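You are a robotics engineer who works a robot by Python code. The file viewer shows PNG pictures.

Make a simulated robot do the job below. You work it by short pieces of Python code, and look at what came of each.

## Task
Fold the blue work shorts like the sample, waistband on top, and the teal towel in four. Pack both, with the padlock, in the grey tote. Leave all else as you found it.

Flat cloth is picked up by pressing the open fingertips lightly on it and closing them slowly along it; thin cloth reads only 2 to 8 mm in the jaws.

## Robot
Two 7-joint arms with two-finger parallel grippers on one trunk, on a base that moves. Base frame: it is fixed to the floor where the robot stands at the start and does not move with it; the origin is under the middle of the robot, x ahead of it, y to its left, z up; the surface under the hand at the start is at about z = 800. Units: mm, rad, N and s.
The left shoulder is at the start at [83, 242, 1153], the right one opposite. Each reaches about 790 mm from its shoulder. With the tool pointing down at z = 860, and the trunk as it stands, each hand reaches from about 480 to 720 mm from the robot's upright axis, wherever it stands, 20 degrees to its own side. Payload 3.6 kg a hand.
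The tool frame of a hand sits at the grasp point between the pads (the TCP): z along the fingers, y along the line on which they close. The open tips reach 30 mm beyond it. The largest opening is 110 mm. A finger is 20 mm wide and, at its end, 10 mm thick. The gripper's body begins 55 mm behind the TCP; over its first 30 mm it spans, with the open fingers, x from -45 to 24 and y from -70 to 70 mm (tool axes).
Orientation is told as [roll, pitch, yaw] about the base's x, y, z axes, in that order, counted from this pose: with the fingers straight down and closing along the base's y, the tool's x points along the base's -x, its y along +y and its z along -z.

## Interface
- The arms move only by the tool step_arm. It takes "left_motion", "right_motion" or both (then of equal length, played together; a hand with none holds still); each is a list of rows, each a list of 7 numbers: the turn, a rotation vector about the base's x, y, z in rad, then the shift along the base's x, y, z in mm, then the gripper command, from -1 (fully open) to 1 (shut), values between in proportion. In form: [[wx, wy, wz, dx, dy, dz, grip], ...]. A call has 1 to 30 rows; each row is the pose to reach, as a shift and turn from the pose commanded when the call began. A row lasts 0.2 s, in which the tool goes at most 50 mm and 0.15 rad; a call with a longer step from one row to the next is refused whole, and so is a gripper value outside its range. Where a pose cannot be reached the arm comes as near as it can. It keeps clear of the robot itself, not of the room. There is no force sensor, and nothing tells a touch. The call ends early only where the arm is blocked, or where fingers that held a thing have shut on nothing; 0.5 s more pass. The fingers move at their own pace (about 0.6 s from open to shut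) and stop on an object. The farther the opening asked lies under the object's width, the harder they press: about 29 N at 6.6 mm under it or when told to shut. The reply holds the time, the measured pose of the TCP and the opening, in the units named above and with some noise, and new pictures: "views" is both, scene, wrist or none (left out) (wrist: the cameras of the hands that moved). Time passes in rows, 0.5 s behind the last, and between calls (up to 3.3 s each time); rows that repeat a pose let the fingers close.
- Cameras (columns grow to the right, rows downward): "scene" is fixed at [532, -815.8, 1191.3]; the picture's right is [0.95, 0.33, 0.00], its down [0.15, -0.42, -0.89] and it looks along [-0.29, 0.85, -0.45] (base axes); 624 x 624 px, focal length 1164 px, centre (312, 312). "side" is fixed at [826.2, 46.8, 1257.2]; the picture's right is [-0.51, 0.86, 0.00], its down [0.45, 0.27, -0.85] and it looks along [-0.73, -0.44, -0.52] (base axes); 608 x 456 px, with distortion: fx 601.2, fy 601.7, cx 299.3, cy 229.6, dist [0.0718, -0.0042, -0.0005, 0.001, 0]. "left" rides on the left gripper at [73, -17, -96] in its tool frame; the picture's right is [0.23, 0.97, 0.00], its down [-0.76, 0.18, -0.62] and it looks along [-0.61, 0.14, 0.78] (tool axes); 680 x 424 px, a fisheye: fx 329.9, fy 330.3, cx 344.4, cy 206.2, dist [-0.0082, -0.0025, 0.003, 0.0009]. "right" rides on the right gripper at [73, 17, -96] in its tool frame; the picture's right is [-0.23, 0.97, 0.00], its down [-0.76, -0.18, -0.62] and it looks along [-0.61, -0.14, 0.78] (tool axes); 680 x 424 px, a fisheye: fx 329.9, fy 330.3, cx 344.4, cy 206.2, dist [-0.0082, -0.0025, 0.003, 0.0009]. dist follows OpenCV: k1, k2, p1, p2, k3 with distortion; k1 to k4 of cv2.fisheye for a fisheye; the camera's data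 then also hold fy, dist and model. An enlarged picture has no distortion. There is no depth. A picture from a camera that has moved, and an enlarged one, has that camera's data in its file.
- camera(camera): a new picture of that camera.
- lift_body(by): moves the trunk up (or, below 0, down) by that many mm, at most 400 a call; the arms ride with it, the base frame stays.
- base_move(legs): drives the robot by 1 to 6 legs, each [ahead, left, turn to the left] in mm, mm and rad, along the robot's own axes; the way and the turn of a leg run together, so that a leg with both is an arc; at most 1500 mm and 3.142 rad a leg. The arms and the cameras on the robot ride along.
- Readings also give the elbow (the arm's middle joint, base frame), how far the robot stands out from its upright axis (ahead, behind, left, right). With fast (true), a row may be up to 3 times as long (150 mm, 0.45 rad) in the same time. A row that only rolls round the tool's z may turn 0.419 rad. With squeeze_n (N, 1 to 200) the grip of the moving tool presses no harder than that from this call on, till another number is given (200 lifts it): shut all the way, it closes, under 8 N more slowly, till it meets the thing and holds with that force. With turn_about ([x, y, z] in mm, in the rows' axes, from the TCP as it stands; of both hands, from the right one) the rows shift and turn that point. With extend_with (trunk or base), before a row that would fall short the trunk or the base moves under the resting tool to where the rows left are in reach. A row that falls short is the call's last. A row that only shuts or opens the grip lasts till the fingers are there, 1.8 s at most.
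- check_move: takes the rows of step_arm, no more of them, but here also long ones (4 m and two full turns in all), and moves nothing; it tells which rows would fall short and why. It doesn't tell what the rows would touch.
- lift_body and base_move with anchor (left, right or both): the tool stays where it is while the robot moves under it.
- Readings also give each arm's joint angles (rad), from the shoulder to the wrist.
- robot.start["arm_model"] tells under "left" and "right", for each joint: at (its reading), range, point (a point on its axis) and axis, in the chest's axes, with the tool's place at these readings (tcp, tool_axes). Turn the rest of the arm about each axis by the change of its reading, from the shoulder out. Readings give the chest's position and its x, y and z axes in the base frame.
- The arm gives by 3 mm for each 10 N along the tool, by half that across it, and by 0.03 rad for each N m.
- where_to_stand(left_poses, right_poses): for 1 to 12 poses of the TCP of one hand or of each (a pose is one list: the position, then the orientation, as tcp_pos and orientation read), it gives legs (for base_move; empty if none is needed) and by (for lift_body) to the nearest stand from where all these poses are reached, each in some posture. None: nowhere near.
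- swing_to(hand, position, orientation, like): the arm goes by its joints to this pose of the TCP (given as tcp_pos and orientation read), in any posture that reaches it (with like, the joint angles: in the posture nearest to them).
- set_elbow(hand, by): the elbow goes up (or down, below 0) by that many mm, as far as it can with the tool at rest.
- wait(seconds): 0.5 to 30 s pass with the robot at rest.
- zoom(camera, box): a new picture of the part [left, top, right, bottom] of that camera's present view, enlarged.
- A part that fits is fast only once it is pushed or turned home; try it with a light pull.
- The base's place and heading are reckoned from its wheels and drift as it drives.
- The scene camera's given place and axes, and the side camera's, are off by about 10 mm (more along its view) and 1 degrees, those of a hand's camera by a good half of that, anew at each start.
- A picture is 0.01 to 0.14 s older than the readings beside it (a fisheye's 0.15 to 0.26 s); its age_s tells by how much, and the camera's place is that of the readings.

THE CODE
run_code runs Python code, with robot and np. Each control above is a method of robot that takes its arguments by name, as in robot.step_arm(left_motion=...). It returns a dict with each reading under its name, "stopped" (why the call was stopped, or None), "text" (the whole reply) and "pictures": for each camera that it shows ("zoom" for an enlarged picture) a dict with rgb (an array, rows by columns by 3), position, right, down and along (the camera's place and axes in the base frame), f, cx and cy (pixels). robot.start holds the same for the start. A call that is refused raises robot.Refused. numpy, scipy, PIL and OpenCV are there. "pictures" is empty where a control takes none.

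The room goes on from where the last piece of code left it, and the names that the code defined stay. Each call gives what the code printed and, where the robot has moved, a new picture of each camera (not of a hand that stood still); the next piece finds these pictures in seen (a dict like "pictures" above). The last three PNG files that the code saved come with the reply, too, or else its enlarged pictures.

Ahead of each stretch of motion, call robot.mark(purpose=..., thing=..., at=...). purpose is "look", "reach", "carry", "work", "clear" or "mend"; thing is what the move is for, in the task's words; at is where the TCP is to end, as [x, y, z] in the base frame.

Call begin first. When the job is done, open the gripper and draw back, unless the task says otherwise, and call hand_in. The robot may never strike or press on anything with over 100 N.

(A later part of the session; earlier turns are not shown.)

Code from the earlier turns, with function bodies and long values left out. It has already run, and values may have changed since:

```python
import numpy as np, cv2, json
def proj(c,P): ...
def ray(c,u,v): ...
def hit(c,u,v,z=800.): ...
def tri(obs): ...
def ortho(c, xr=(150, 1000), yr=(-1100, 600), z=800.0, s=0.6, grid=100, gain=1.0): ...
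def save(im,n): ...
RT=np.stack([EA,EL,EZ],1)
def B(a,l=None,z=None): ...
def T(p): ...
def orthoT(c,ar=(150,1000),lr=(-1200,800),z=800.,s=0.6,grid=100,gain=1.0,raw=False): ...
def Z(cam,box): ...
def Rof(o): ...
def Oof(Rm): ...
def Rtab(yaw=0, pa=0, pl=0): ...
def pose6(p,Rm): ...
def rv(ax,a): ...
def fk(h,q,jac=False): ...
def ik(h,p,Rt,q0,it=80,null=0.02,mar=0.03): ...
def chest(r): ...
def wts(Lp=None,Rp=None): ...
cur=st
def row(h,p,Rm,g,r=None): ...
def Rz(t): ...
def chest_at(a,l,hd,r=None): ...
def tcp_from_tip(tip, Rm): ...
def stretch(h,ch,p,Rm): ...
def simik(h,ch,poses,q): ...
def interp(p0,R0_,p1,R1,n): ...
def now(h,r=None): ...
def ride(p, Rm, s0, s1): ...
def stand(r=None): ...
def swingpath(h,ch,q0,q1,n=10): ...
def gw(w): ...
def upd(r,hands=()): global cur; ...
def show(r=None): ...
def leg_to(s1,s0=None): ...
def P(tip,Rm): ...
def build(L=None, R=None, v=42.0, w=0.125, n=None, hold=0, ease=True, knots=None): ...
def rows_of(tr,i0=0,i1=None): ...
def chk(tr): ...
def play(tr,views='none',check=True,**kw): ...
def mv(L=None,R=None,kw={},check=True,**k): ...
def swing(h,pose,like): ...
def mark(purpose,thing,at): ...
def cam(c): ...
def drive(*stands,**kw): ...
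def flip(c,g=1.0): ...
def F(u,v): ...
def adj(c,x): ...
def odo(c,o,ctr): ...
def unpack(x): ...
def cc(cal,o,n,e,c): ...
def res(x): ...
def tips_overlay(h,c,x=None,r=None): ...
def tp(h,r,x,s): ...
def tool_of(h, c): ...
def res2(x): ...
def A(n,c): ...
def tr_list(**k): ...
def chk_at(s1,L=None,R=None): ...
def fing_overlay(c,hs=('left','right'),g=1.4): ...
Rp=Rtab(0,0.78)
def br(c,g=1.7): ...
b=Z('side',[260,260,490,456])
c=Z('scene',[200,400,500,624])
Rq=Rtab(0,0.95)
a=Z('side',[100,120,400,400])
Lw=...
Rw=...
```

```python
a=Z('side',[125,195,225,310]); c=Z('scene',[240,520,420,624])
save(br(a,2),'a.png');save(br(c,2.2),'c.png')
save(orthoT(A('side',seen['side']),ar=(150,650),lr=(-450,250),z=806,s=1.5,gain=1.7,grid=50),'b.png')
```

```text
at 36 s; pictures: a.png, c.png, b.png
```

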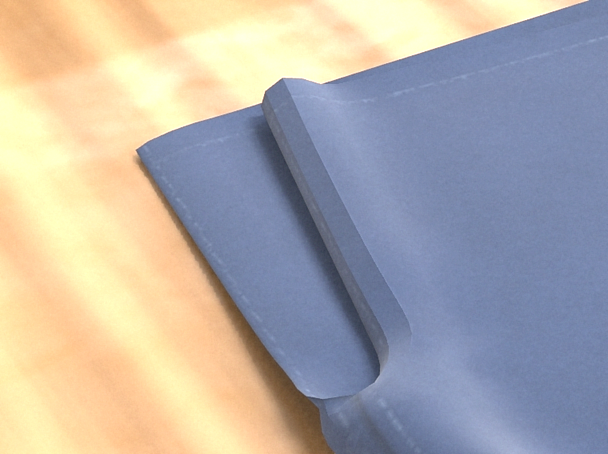

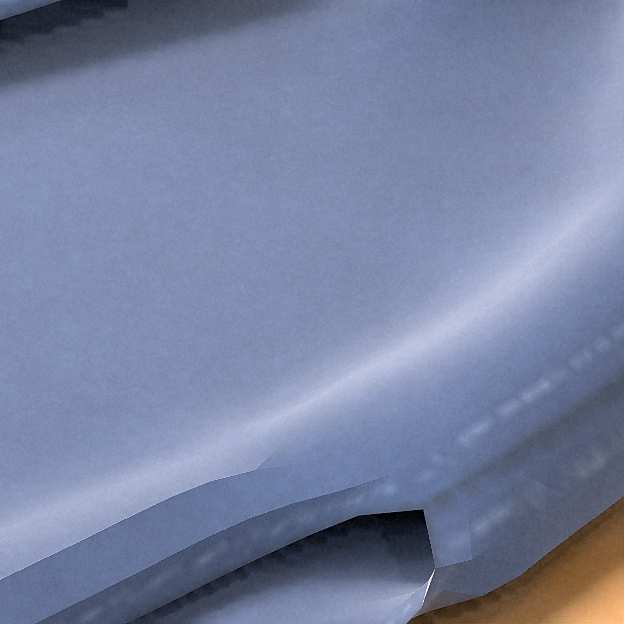

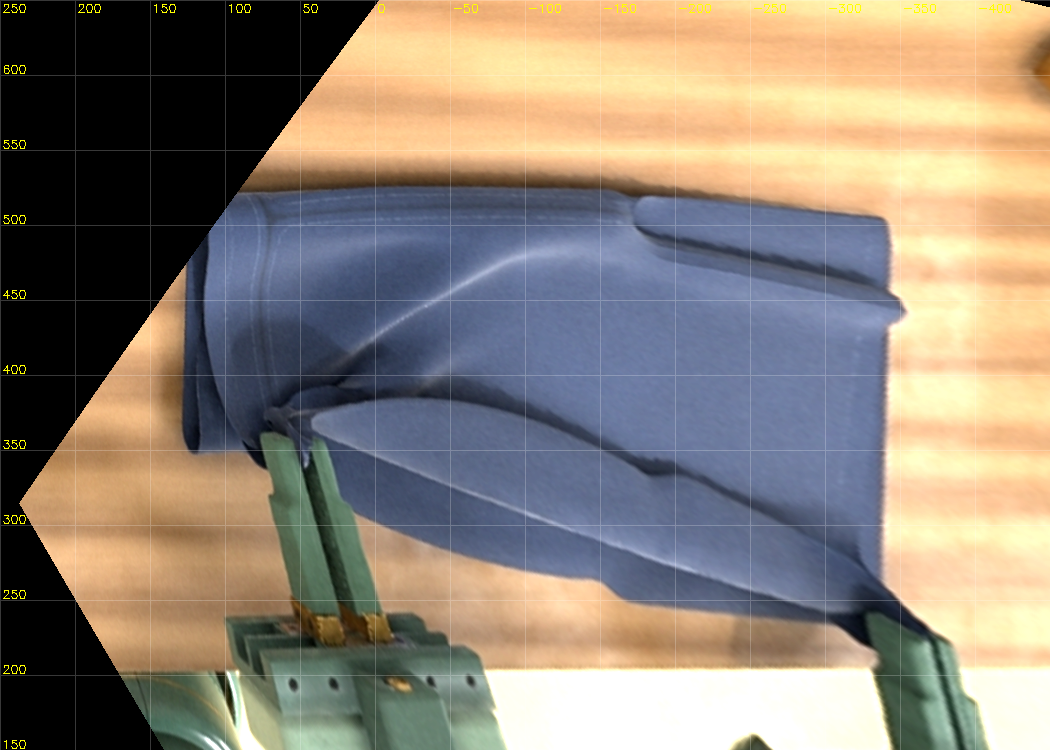

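```python
mark('clear','blue work shorts',P([340,85,905],Rtab(0,0.8))[0])
r=mv(L=[(P([386,83,845],Rtab(0,1.05)),24),(P([360,88,866],Rtab(0,1.0)),26),(P([345,95,905],Rtab(0,0.8)),30)],
     R=[(P([264,-310,842],Rtab(0,1.35)),24),(P([245,-316,862],Rtab(0,1.25)),26),(P([240,-320,905],Rtab(0,0.9)),30)],knots=[2,2,3.2],n=9); show()
```

```text
stopped=None t=38.6 stand=[-192.653   59.128   -0.054] chest=[-95.4, 102.0, 1155.0]
 left tip [344.4  95.7 905.8] dcmd [-0.7  0.8  0.8] drot [-0.001 -0.001 -0.003] w 30.0 q [ 1.33  0.43 -1.45  2.07  1.12 -2.11  2.26]
 right tip [ 239.5 -320.6  905.2] dcmd [-0.5 -0.7  0.2] drot [ 0.001 -0.002  0.003] w 30.6 q [ 0.51  1.68 -0.88  2.46  0.39 -0.88  1.73]
at 39 s; pictures: scene, right, left, side
```

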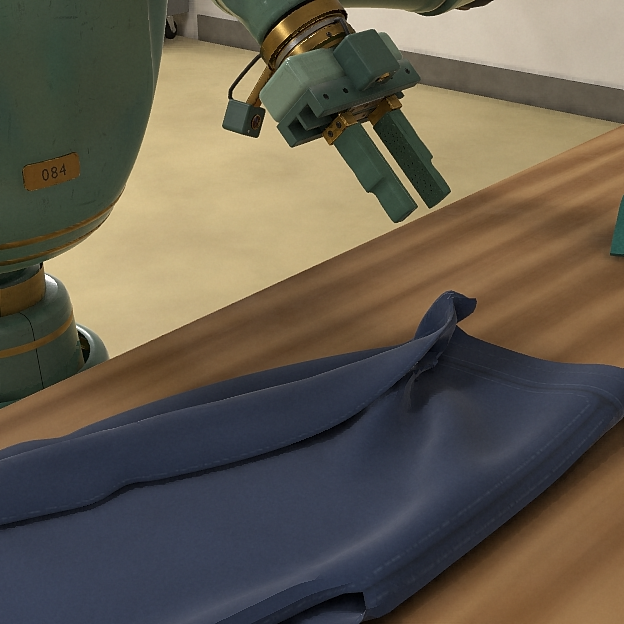

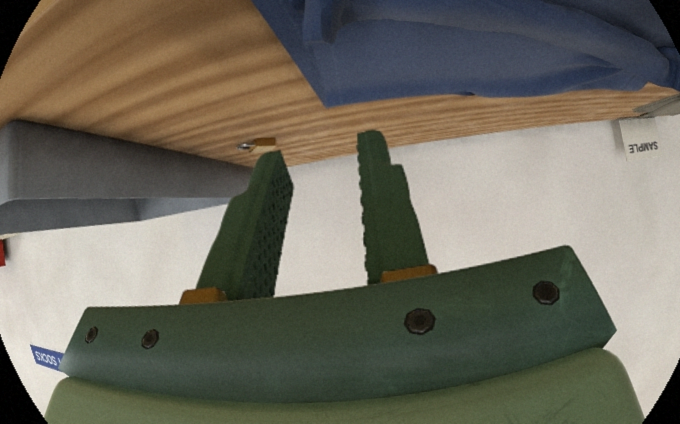

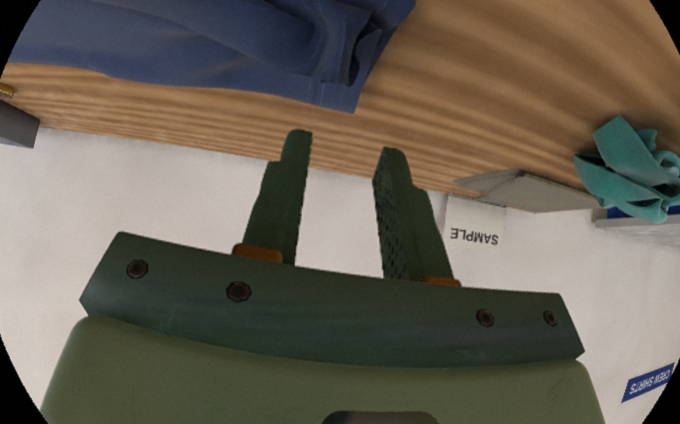

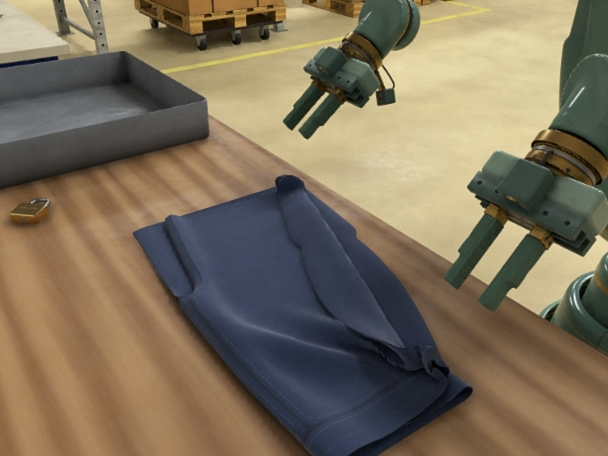

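```python
a=Z('side',[250,160,480,420]); c=Z('scene',[330,260,530,460]); d=Z('left',[200,0,440,120])
save(br(a,2),'a.png');save(br(c,2.2),'b.png'); save(flip(d,1.9),'c.png')
```

```text
at 39 s; pictures: a.png, b.png, c.png
```

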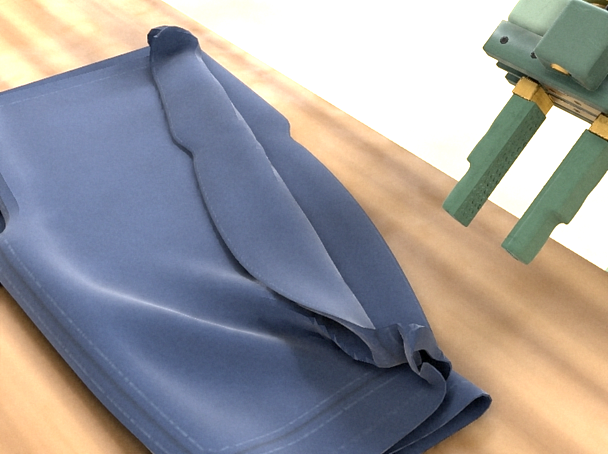

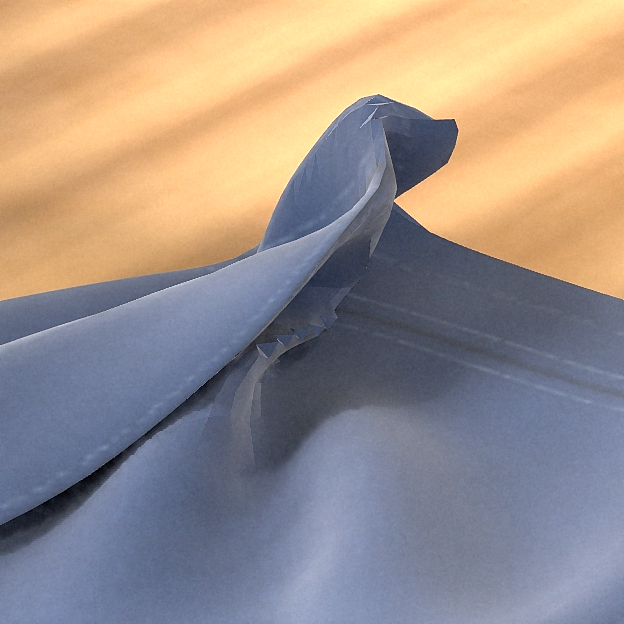

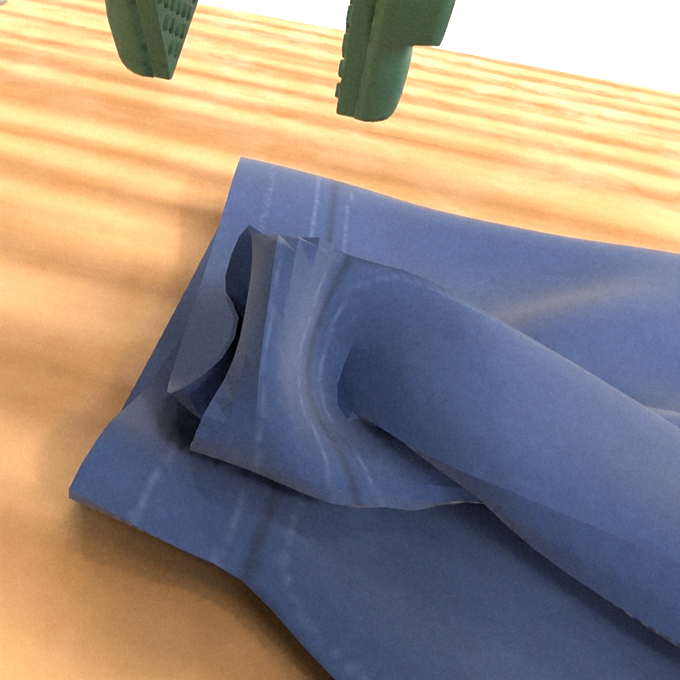

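```python
Sa=A('side',a); Ca=A('scene',seen['scene'])
for nm,ob in (('notch',[(Sa,192,155),(Ca,125,485)]),('waist tip',[(Sa,412,326),(A('scene',c),378,97)])):
    p,e=tri(ob); print(nm,T(p).round(),np.round(e,1))
print('edge',[T(hit(Sa,u,v,818)).round() for u,v in [(152,70),(170,130),(192,155),(205,210),(245,270),(300,305),(360,335)]])
print('crease',[T(hit(Sa,u,v,820)).round() for u,v in [(200,55),(260,145),(310,225),(372,325)]])
print('low seam',[T(hit(Sa,u,v,803)).round() for u,v in [(205,55),(290,125),(350,200),(400,275),(450,365),(490,400)]])
```

```text
notch [ 331. -184.  796.] [0.4 0.4]
waist tip [377.  84. 847.] [0.7 0.7]
edge [array([ 303., -280.,  818.]), array([ 344., -195.,  818.]), array([ 351., -157.,  818.]), array([383., -98., 818.]), array([401., -33., 818.]), array([394.,  12., 818.]), array([383.,  53., 818.])]
crease [array([ 257., -275.,  820.]), array([ 304., -136.,  820.]), array([339., -41., 820.]), array([373.,  52., 820.])]
low seam [array([ 234., -297.,  803.]), array([ 249., -164.,  803.]), array([280., -63., 803.]), array([311.,  17., 803.]), array([346.,  91., 803.]), array([348., 123., 803.])]
at 39 s; pictures: none, as the robot has not moved
```

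```python
s1=(-100,70,0.0)
RbL=Rtab(-0.05,-0.1); RbR=Rtab(-0.3,-0.1)
Lw=[(P([440,25,868],RbL),76),(P([433,2,815],RbL),76),(P([385,2,816],RbL),76),(P([340,2,822],RbL),76),(P([298,2,826],RbL),76)]
Rw=[(P([392,-215,868],RbR),90),(P([380,-197,817],RbR),90),(P([330,-197,818],RbR),90),(P([282,-197,823],RbR),90),(P([238,-197,827],RbR),90)]
c_=chk_at(s1,L=[x[0] for x in Lw],R=[x[0] for x in Rw]); print(c_)
if 'every row' in c_:
    mark('mend','blue work shorts',Rw[-1][0][0])
    r=drive(s1); show()
    r=mv(L=Lw[:2],R=Rw[:2],v=30); show()
```

```text
every row is in reach
stopped=None t=40.5 stand=[-101.685   72.244    0.002] chest=[-5.3, 80.0, 1155.0]
 left tip [433.2 136.4 905.6] dcmd [0. 0. 0.] drot [0. 0. 0.] w 30.0 q [ 1.33  0.42 -1.45  2.06  1.12 -2.11  2.26]
 right tip [ 350.5 -284.6  905.6] dcmd [0. 0. 0.] drot [0. 0. 0.] w 30.6 q [ 0.51  1.68 -0.88  2.46  0.39 -0.89  1.73]
stopped=None t=43.5 stand=[-101.908   72.257    0.002] chest=[-5.7, 80.0, 1155.0]
 left tip [432.4   1.9 815.2] dcmd [-0.6 -0.2  0.2] drot [ 0.005 -0.001 -0.   ] w 77.1 q [ 1.38 -0.22 -1.27  0.78  1.78 -1.99  1.55]
 right tip [ 379.5 -196.7  817.2] dcmd [-0.4  0.3  0.1] drot [0.001 0.005 0.002] w 90.6 q [ 1.11  0.82 -1.05  1.72  1.97 -2.14  1.83]
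at 44 s; pictures: scene, right, left, side
```

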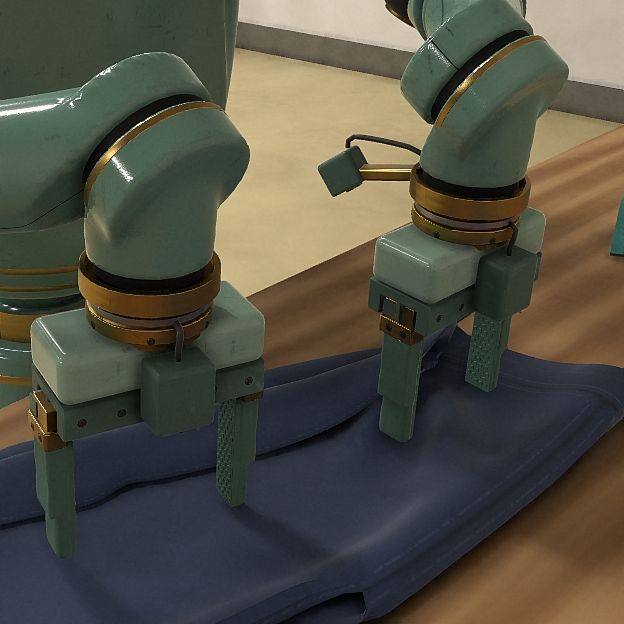

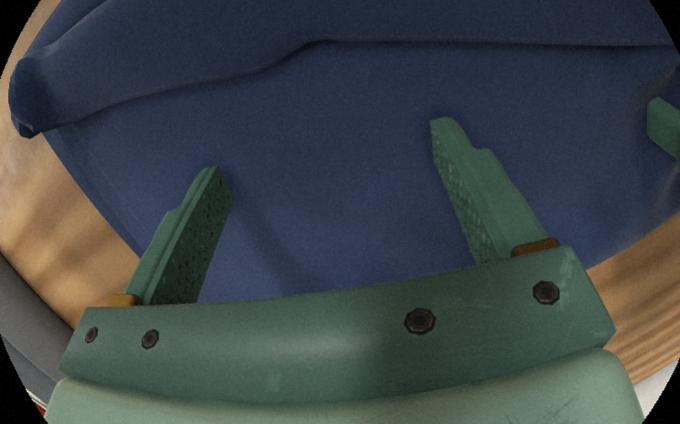

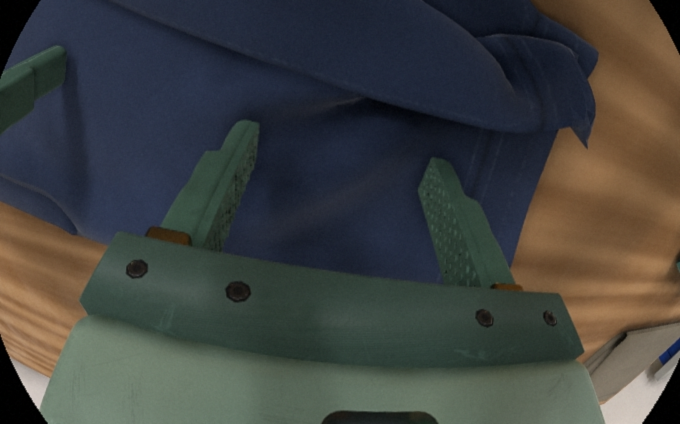

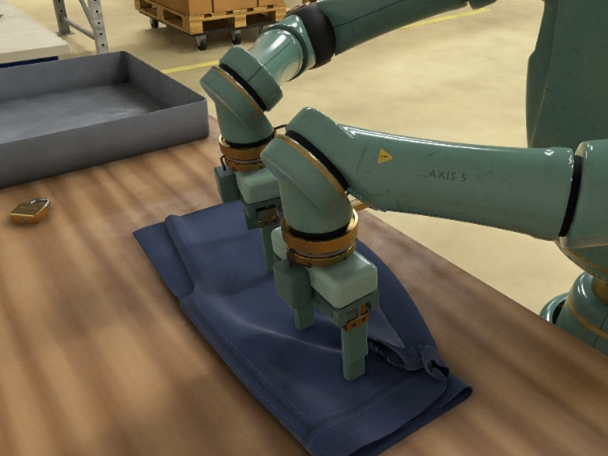

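```python
Lw=[(P([412,2,812],RbL),76),(P([385,2,813],RbL),76),(P([340,2,819],RbL),76),(P([290,2,823],RbL),76)]
Rw=[(P([358,-197,813],RbR),90),(P([330,-197,814],RbR),90),(P([282,-197,819],RbR),90),(P([232,-197,823],RbR),90)]
r=mv(L=Lw,R=Rw,v=17); show()
```

```text
stopped=None t=46.3 stand=[-101.908   72.257    0.002] chest=[-5.8, 80.2, 1155.2]
 left tip [289.7   2.2 822.9] dcmd [-0.3  0.1 -0.2] drot [ 0.003  0.001 -0.001] w 77.1 q [ 1.32  0.01 -1.46  1.57  1.94 -2.07  2.17]
 right tip [ 231.3 -197.2  823.8] dcmd [-0.5 -0.1  0.7] drot [-0.004  0.004 -0.001] w 89.7 q [ 0.93  1.13 -1.07  2.32  1.92 -2.02  2.08]
at 46 s; pictures: scene, right, left, side
```

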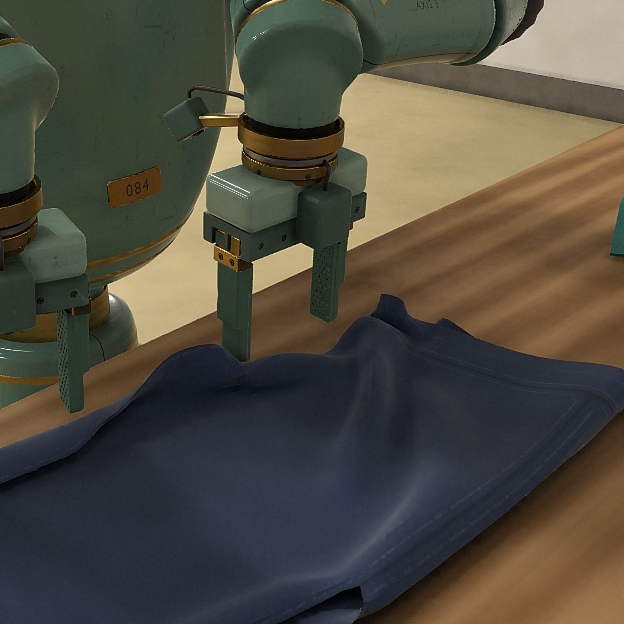

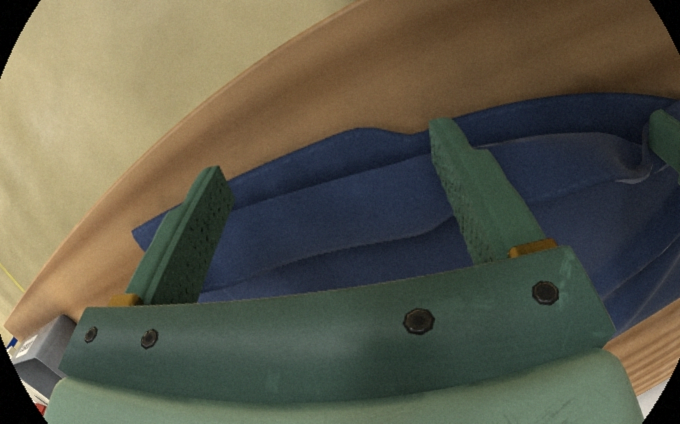

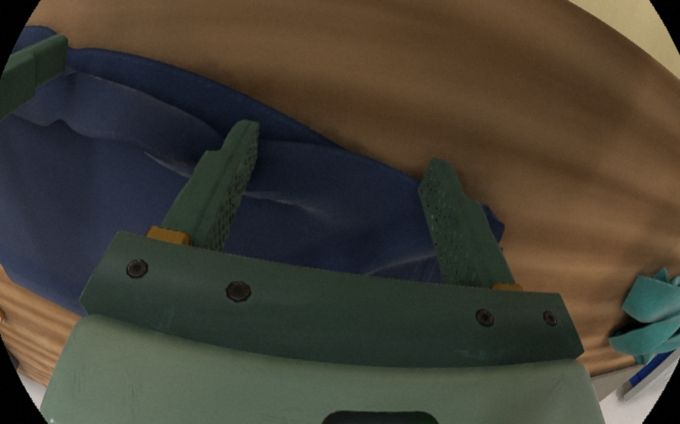

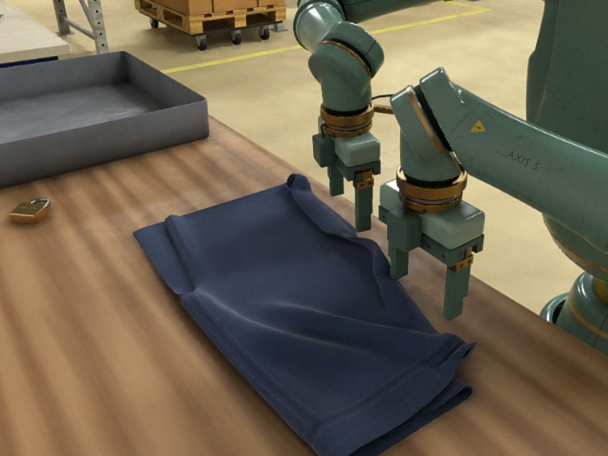

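```python
a=Z('side',[260,160,490,420]); c=Z('scene',[0,300,300,560])
save(br(a,2),'a.png');save(br(c,2.2),'b.png')
save(orthoT(A('right',seen['right']),ar=(150,500),lr=(-450,50),z=815,s=2,gain=1.9,grid=50),'c.png')
```

```text
at 46 s; pictures: a.png, b.png, c.png
```

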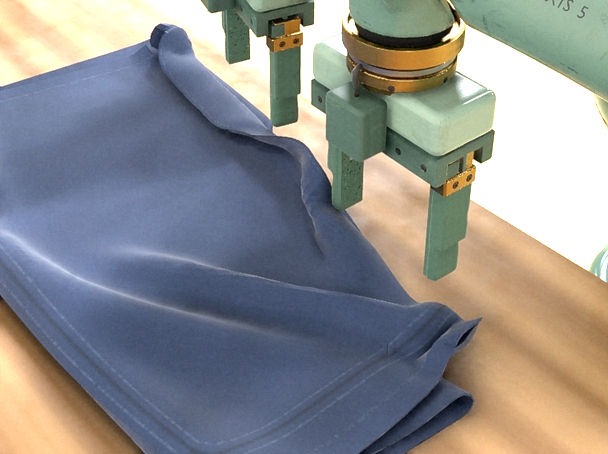

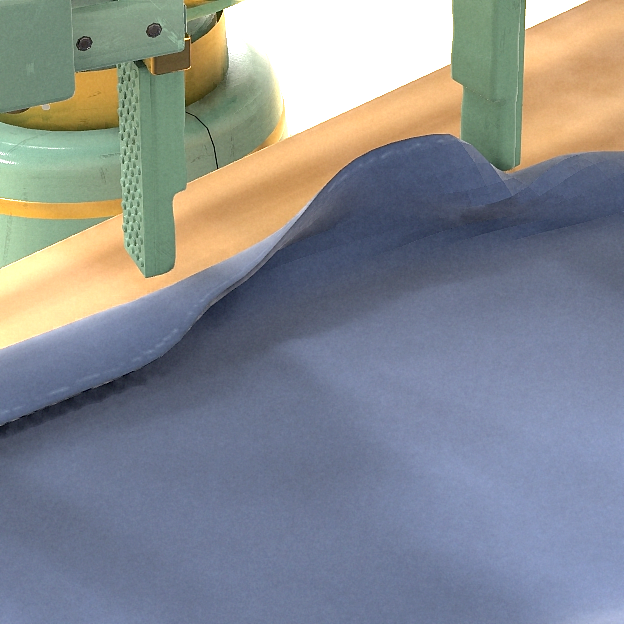

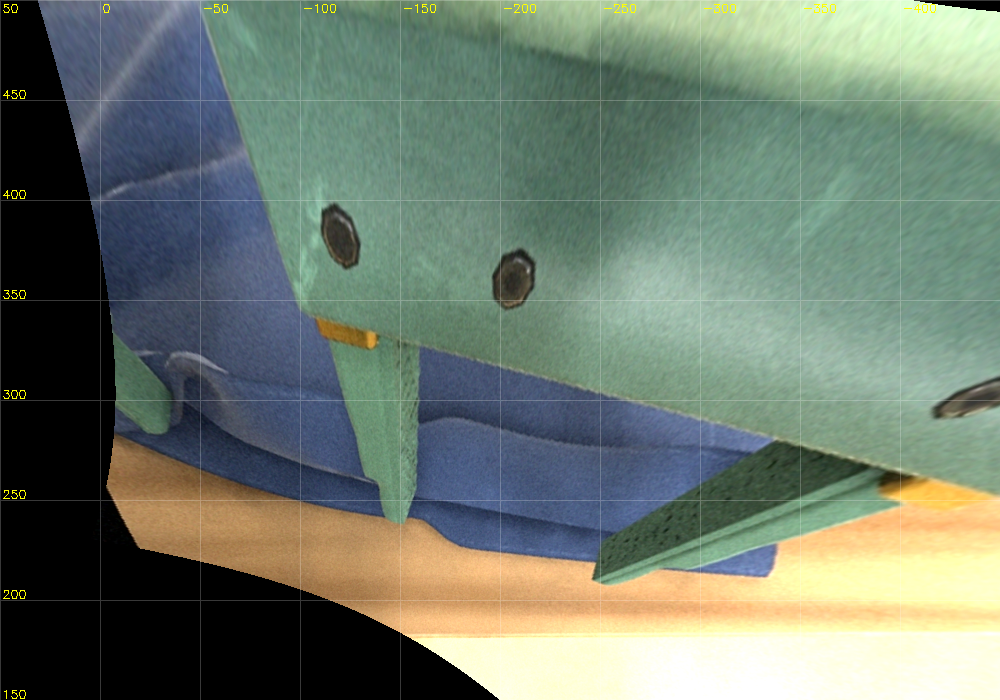

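```python
Rv=Rtab(0,0); Rb=Rtab(-0.2,-0.05)
mark('mend','blue work shorts',P([205,-345,822],Rb)[0])
Lw=[(P([300,40,885],Rv),76),(P([360,230,960],Rv),76),(P([380,330,1000],Rv),76)]
Rw=[(P([255,-180,868],Rb),50),(P([322,-100,860],Rb),0),(P([322,-92,813],Rb),0)]
r=mv(L=Lw,R=Rw,v=40); show()
if r and not r['stopped']:
    Rw=[(P([290,-118,813],Rb),0),(P([258,-172,814],Rb),0),(P([232,-250,815],Rb),0),(P([208,-335,818],Rb),0),(P([205,-350,850],Rb),0)]
    r=mv(R=Rw,v=20); show()
```

```text
stopped=None t=49.1 stand=[-101.908   72.257    0.002] chest=[-5.7, 80.2, 1155.0]
 left tip [ 379.6  330.1 1000.3] dcmd [-0.4  0.   0.3] drot [0.002 0.    0.001] w 77.1 q [ 1.64  0.9  -1.21  1.87  2.47 -2.36  1.85]
 right tip [321.5 -92.  812.9] dcmd [-0.6  0.  -0.1] drot [-0.002 -0.002  0.002] w 0.0 q [ 1.08  0.68 -1.15  1.99  1.9  -2.19  2.14]
stopped=None t=53.4 stand=[-101.908   72.257    0.002] chest=[-5.6, 80.2, 1154.6]
 left tip [ 379.5  329.7 1000.1] dcmd [-0.5 -0.4  0.1] drot [ 0.003 -0.002  0.003] w 77.1 q [ 1.65  0.9  -1.21  1.87  2.47 -2.36  1.85]
 right tip [ 205.2 -349.6  849.9] dcmd [ 0.2  0.2 -0.1] drot [ 0.005 -0.    -0.004] w 0.0 q [ 0.66  1.74 -0.9   2.28  1.87 -1.43  1.23]
at 53 s; pictures: scene, right, left, side
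```

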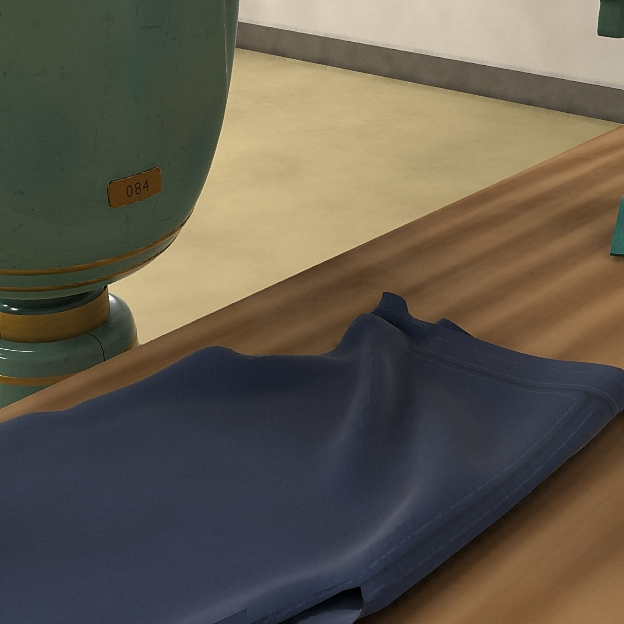

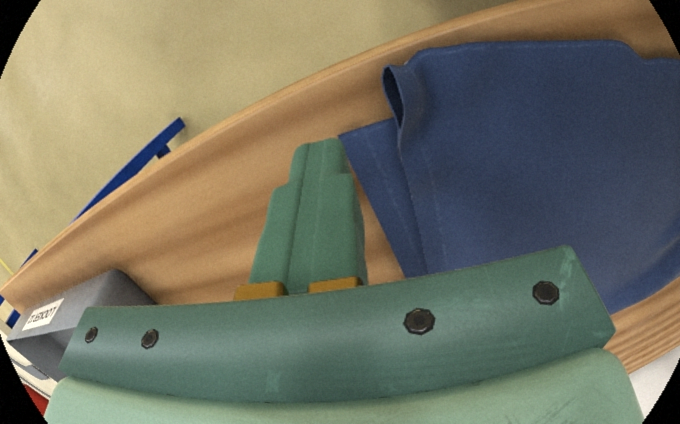

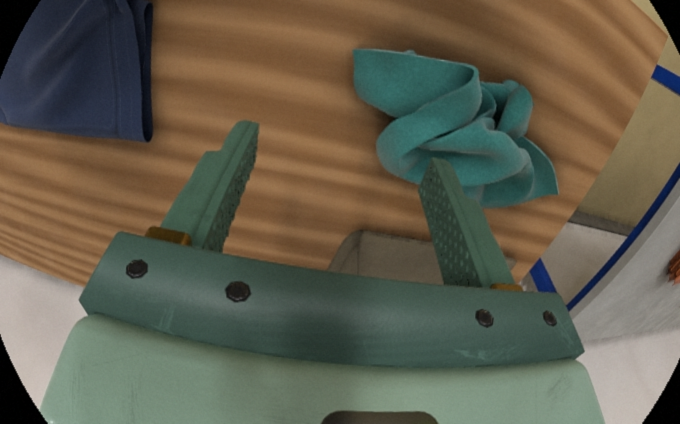

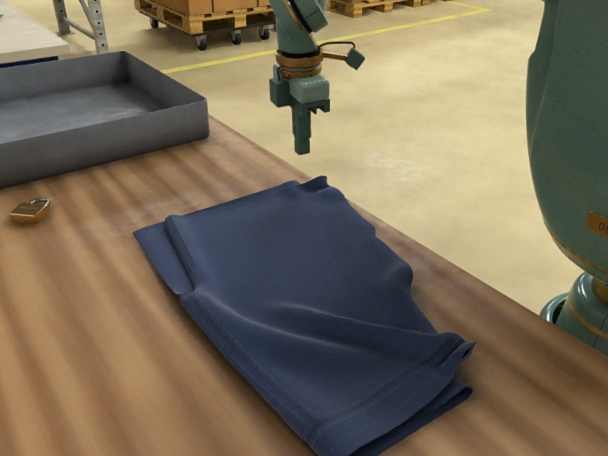

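```python
Lt0=seen['left']
save(orthoT(A('side',seen['side']),ar=(150,650),lr=(-450,250),z=808,s=1.5,gain=1.7,grid=50),'a.png')
d=Z('left',[0,0,200,170]); save(flip(d,1.9),'b.png')
e=Z('side',[330,290,490,456]); save(br(e,2),'c.png')
tw0=Z('left',[340,20,580,230])
```

```text
at 53 s; pictures: a.png, b.png, c.png
```

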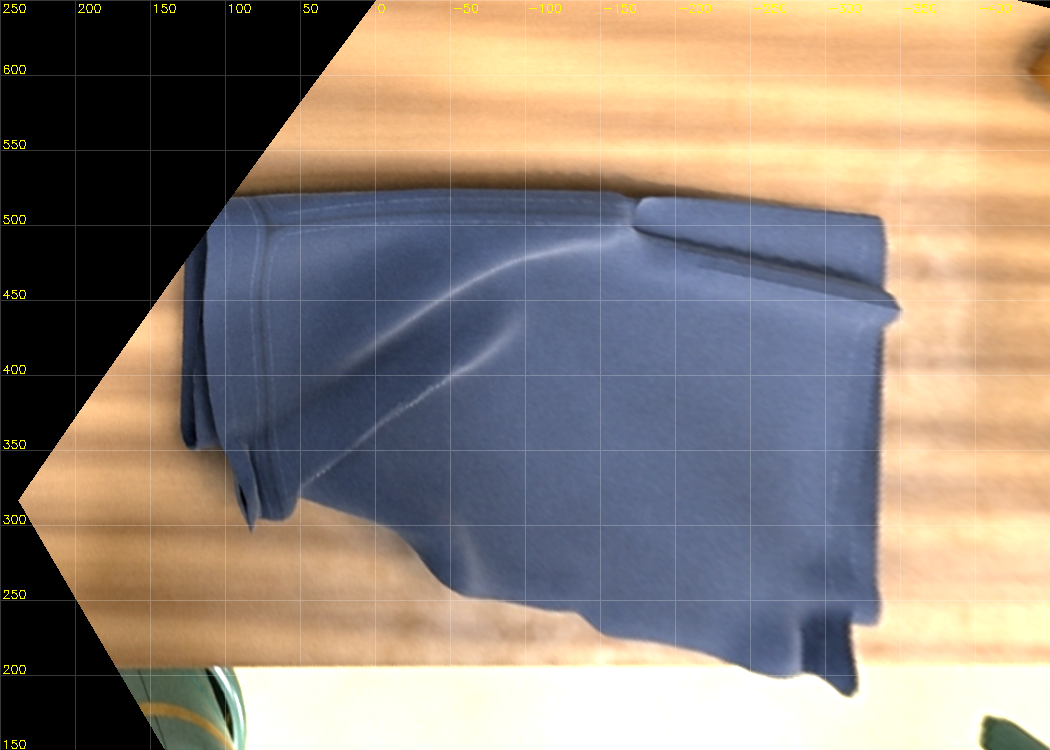

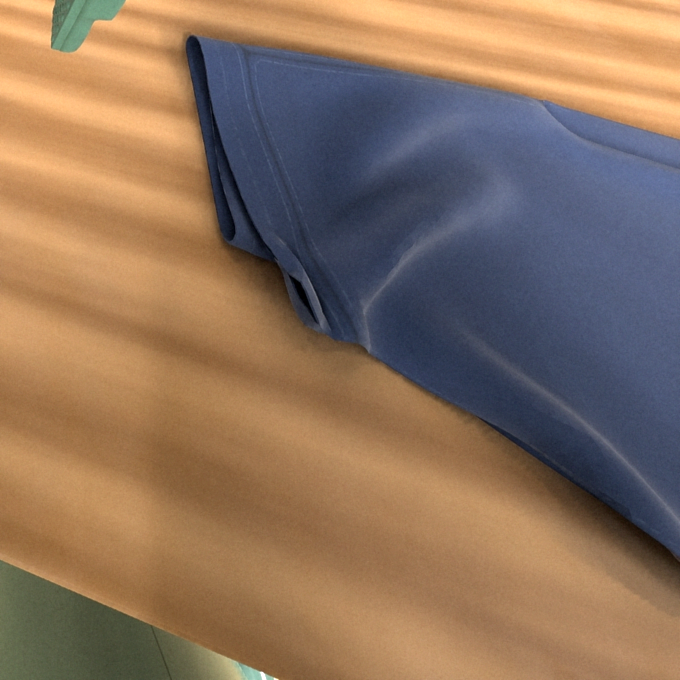

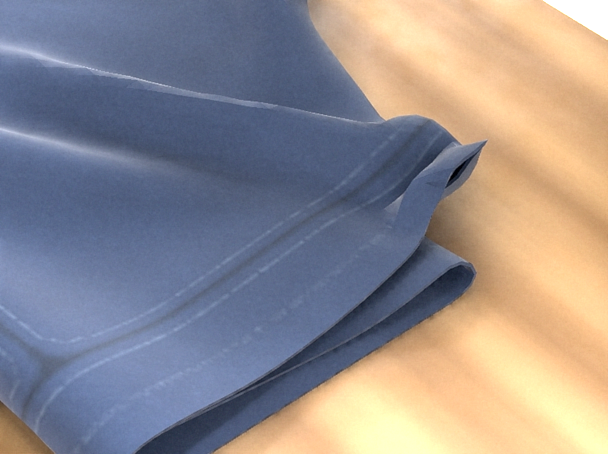

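```python
d=Z('right',[330,20,480,170]); save(flip(d,1.7),'a.png')
e=Z('side',[270,150,370,230]); save(br(e,2),'b.png')
save(flip(tw0,1.3),'c.png')
p,e_=tri([(A('right',seen['right']),386,67),(A('side',seen['side']),325,177)]); print(T(p),e_)
```

```text
[ 188.153 -312.042  808.053] [0.7138216207422279, 0.713821620742295]
at 53 s; pictures: a.png, b.png, c.png
```

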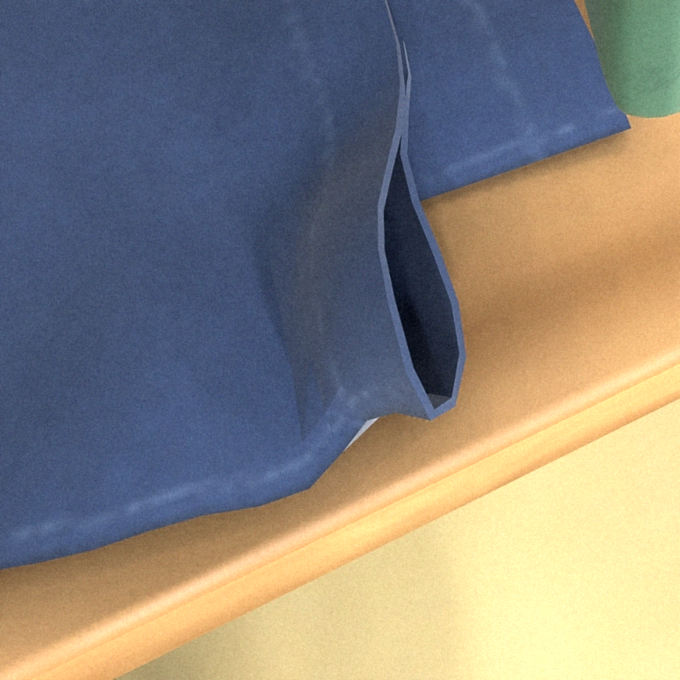

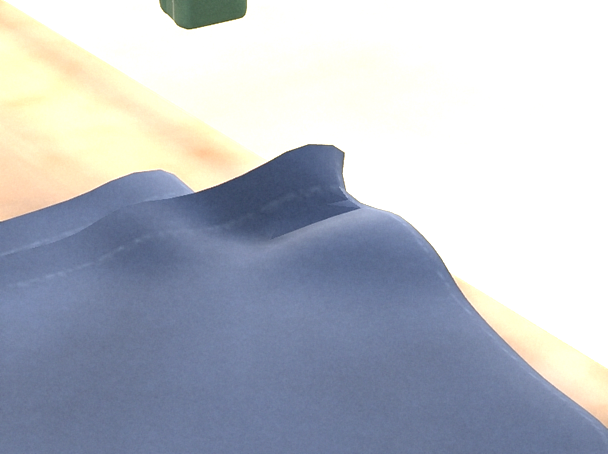

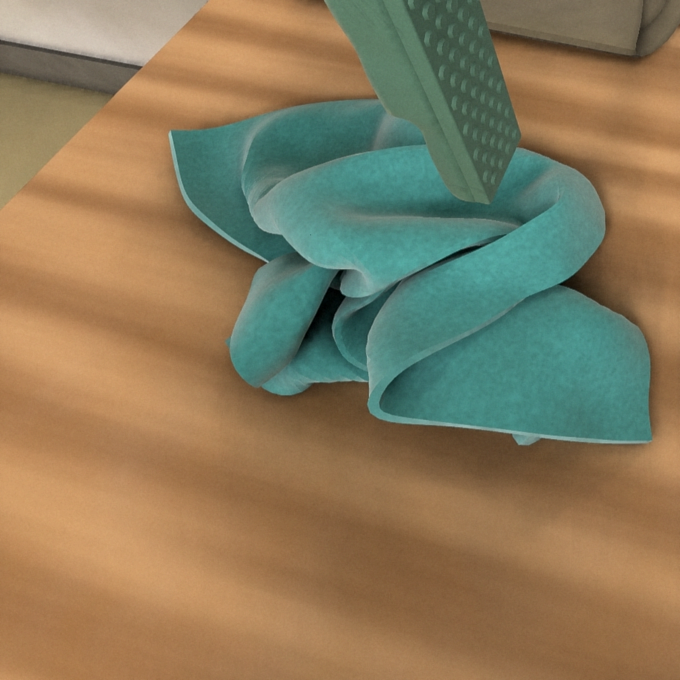

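```python
Rs_=Rtab(0,0.1,-0.12)
mark('work','blue work shorts',P([358,105,814],Rs_)[0])
Lw=[(P([405,440,1005],Rv),76),(P([420,500,1010],Rv),76)]
Rw=[(P([320,-90,862],Rs_),0),(P([342,-20,818],Rs_),0)]
Rw2=[(P([350,45,814],Rs_),0),(P([358,108,814],Rs_),0),(P([390,135,850],Rs_),20),(P([428,108,868],Rtab(0,0,-0.1)),62)]
r=mv(L=Lw,R=Rw,v=40); show()
if r and not r['stopped']:
    r=mv(R=Rw2,v=20); show()
```

```text
stopped=None t=56.2 stand=[-101.908   72.257    0.002] chest=[-5.5, 80.4, 1154.9]
 left tip [ 419.8  500.5 1009.6] dcmd [-0.2  0.4 -0.4] drot [0.002 0.    0.001] w 77.1 q [ 1.56  1.06 -1.03  1.48  2.42 -2.5   1.36]
 right tip [341.5 -19.7 817.5] dcmd [-0.5  0.4 -0.5] drot [-0.004  0.002 -0.003] w 0.0 q [ 1.12  0.39 -1.23  1.9   1.84 -2.44  2.25]
stopped=None t=59.3 stand=[-101.908   72.257    0.002] chest=[-5.3, 80.4, 1154.5]
 left tip [ 419.6  500.3 1009.5] dcmd [-0.4  0.2 -0.5] drot [0.002 0.    0.001] w 77.1 q [ 1.56  1.06 -1.03  1.48  2.42 -2.5   1.37]
 right tip [428.1 108.4 867.3] dcmd [ 0.2  0.4 -0.8] drot [-0.001  0.002  0.004] w 62.4 q [ 1.33 -0.12 -1.11  1.11  1.82 -2.41  1.96]
at 59 s; pictures: scene, right, left, side
```

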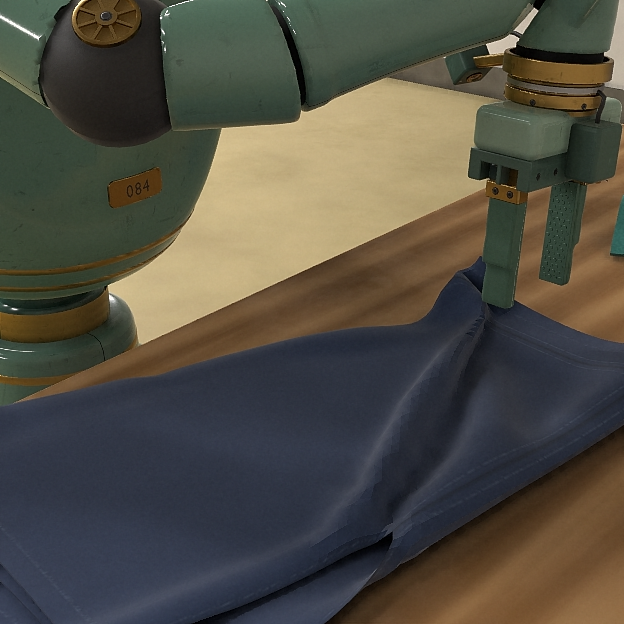

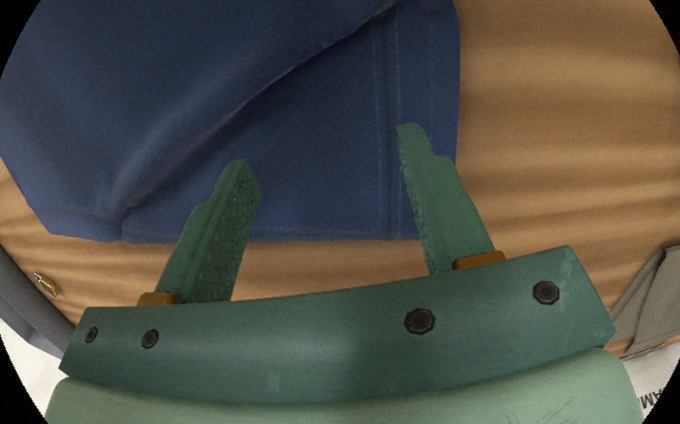

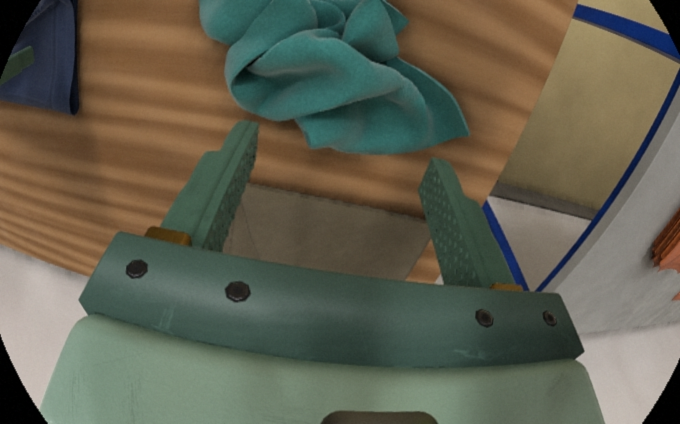

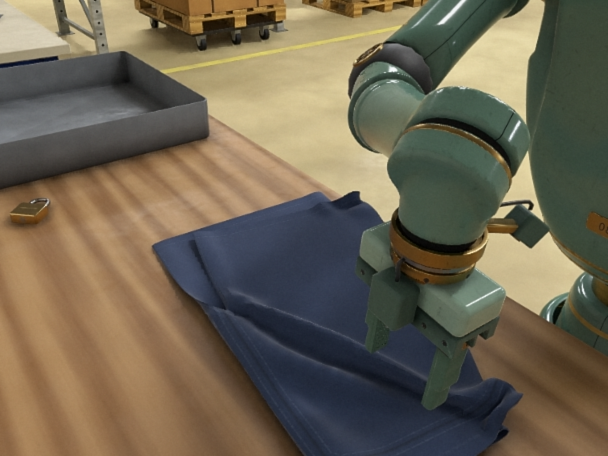

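```python
Lt1=seen['left']; tw1=Z('left',[190,0,480,170])
save(orthoT(A('side',seen['side']),ar=(150,650),lr=(-450,250),z=808,s=1.5,gain=1.7,grid=50),'a.png')
d=Z('left',[0,0,130,130]); save(flip(d,1.9),'b.png')
e=Z('side',[400,340,540,456]); 
rr=Z('right',[0,0,500,260])
save(orthoT([A('right',rr),A('right',seen['right'])],ar=(150,650),lr=(-450,250),z=808,s=1.5,gain=1.7,grid=50),'c.png')
```

```text
at 59 s; pictures: a.png, b.png, c.png
```

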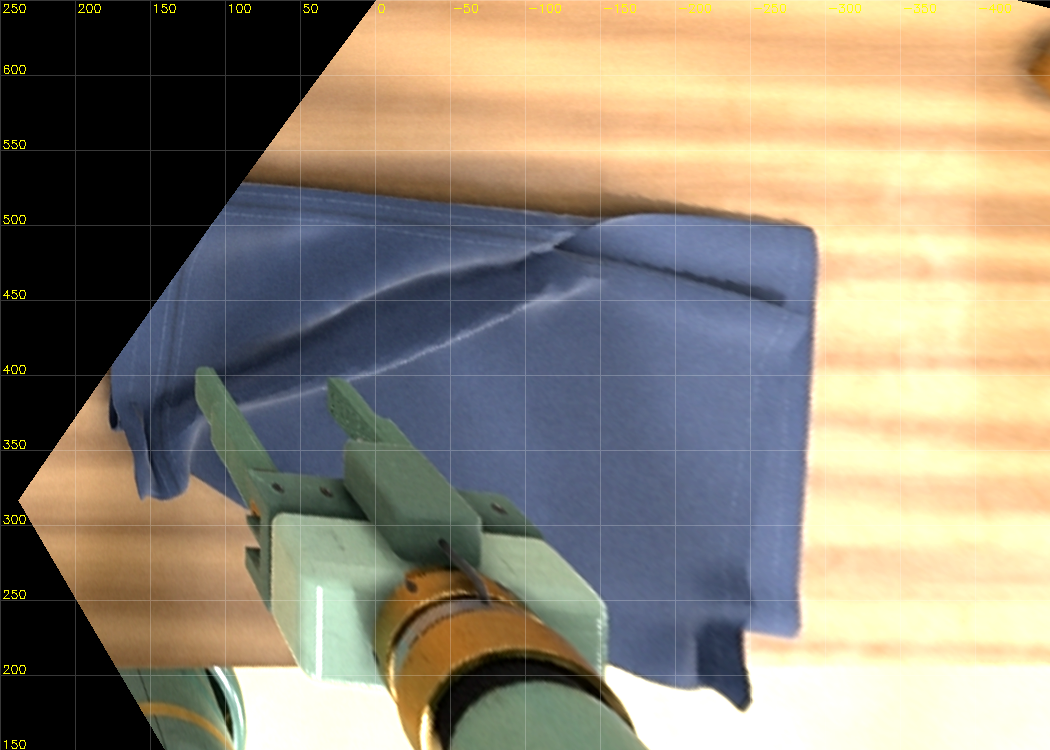

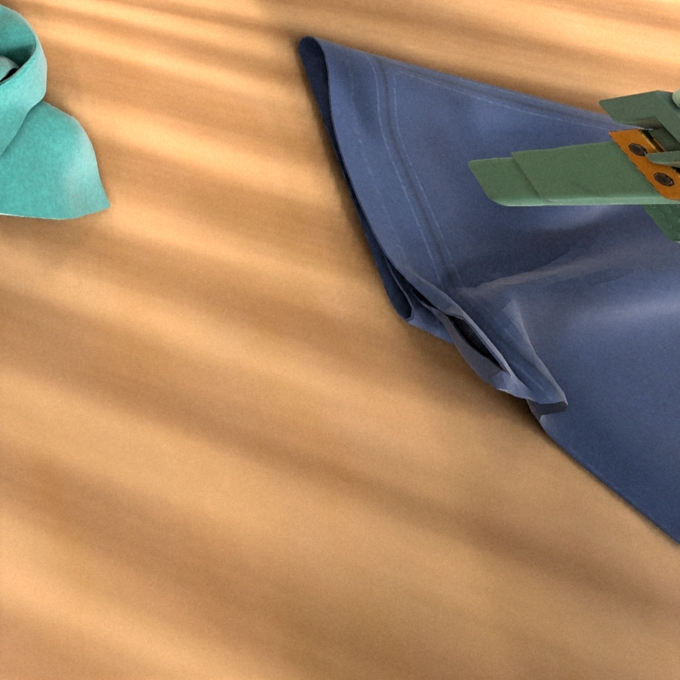

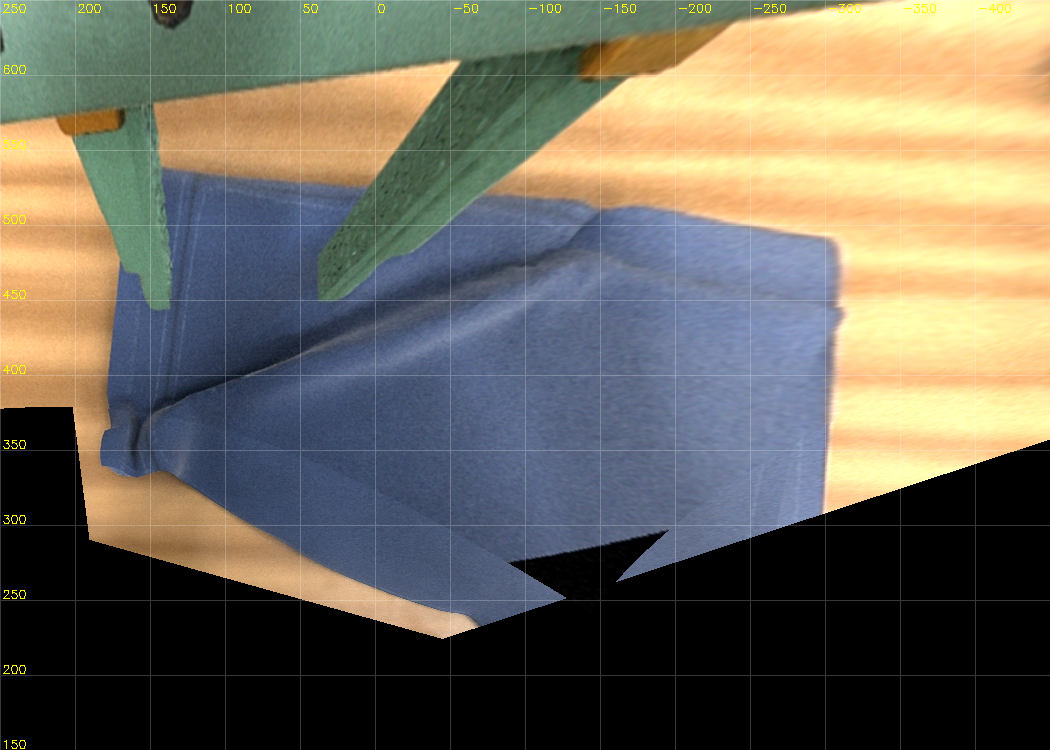

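```python
PSI=-0.09
def Rcl(psi,pa=0,pl=0,yaw=0):
    # leans given in axes turned by psi
    return RT@Rz(psi)@RT.T@Rtab(yaw,pa,pl)
Rg2=Rcl(PSI,0.15,-0.1)
mark('reach','blue work shorts',P([445,153,805],Rg2)[0])
r=mv(R=[(P([443,151,848],Rg2),58),(P([445,153,805],Rg2),58)],v=22); show()
zr=Z('right',[200,30,470,230]); save(flip(zr,1.6),'a.png')
d=Z('left',[0,0,130,130]); save(flip(d,1.9),'b.png')
```

```text
stopped=None t=61.0 stand=[-101.908   72.257    0.002] chest=[-6.8, 80.4, 1155.2]
 left tip [ 418.7  499.7 1010.5] dcmd [-1.4 -0.4  0.5] drot [ 0.004 -0.002  0.001] w 77.1 q [ 1.56  1.06 -1.03  1.48  2.42 -2.5   1.36]
 right tip [445.4 153.1 808.3] dcmd [ 0.4 -0.1  3.3] drot [ 0.005 -0.001  0.   ] w 58.8 q [ 1.26 -0.28 -1.16  0.87  1.37 -2.04  1.78]
at 61 s; pictures: scene, right, side, a.png, b.png
```

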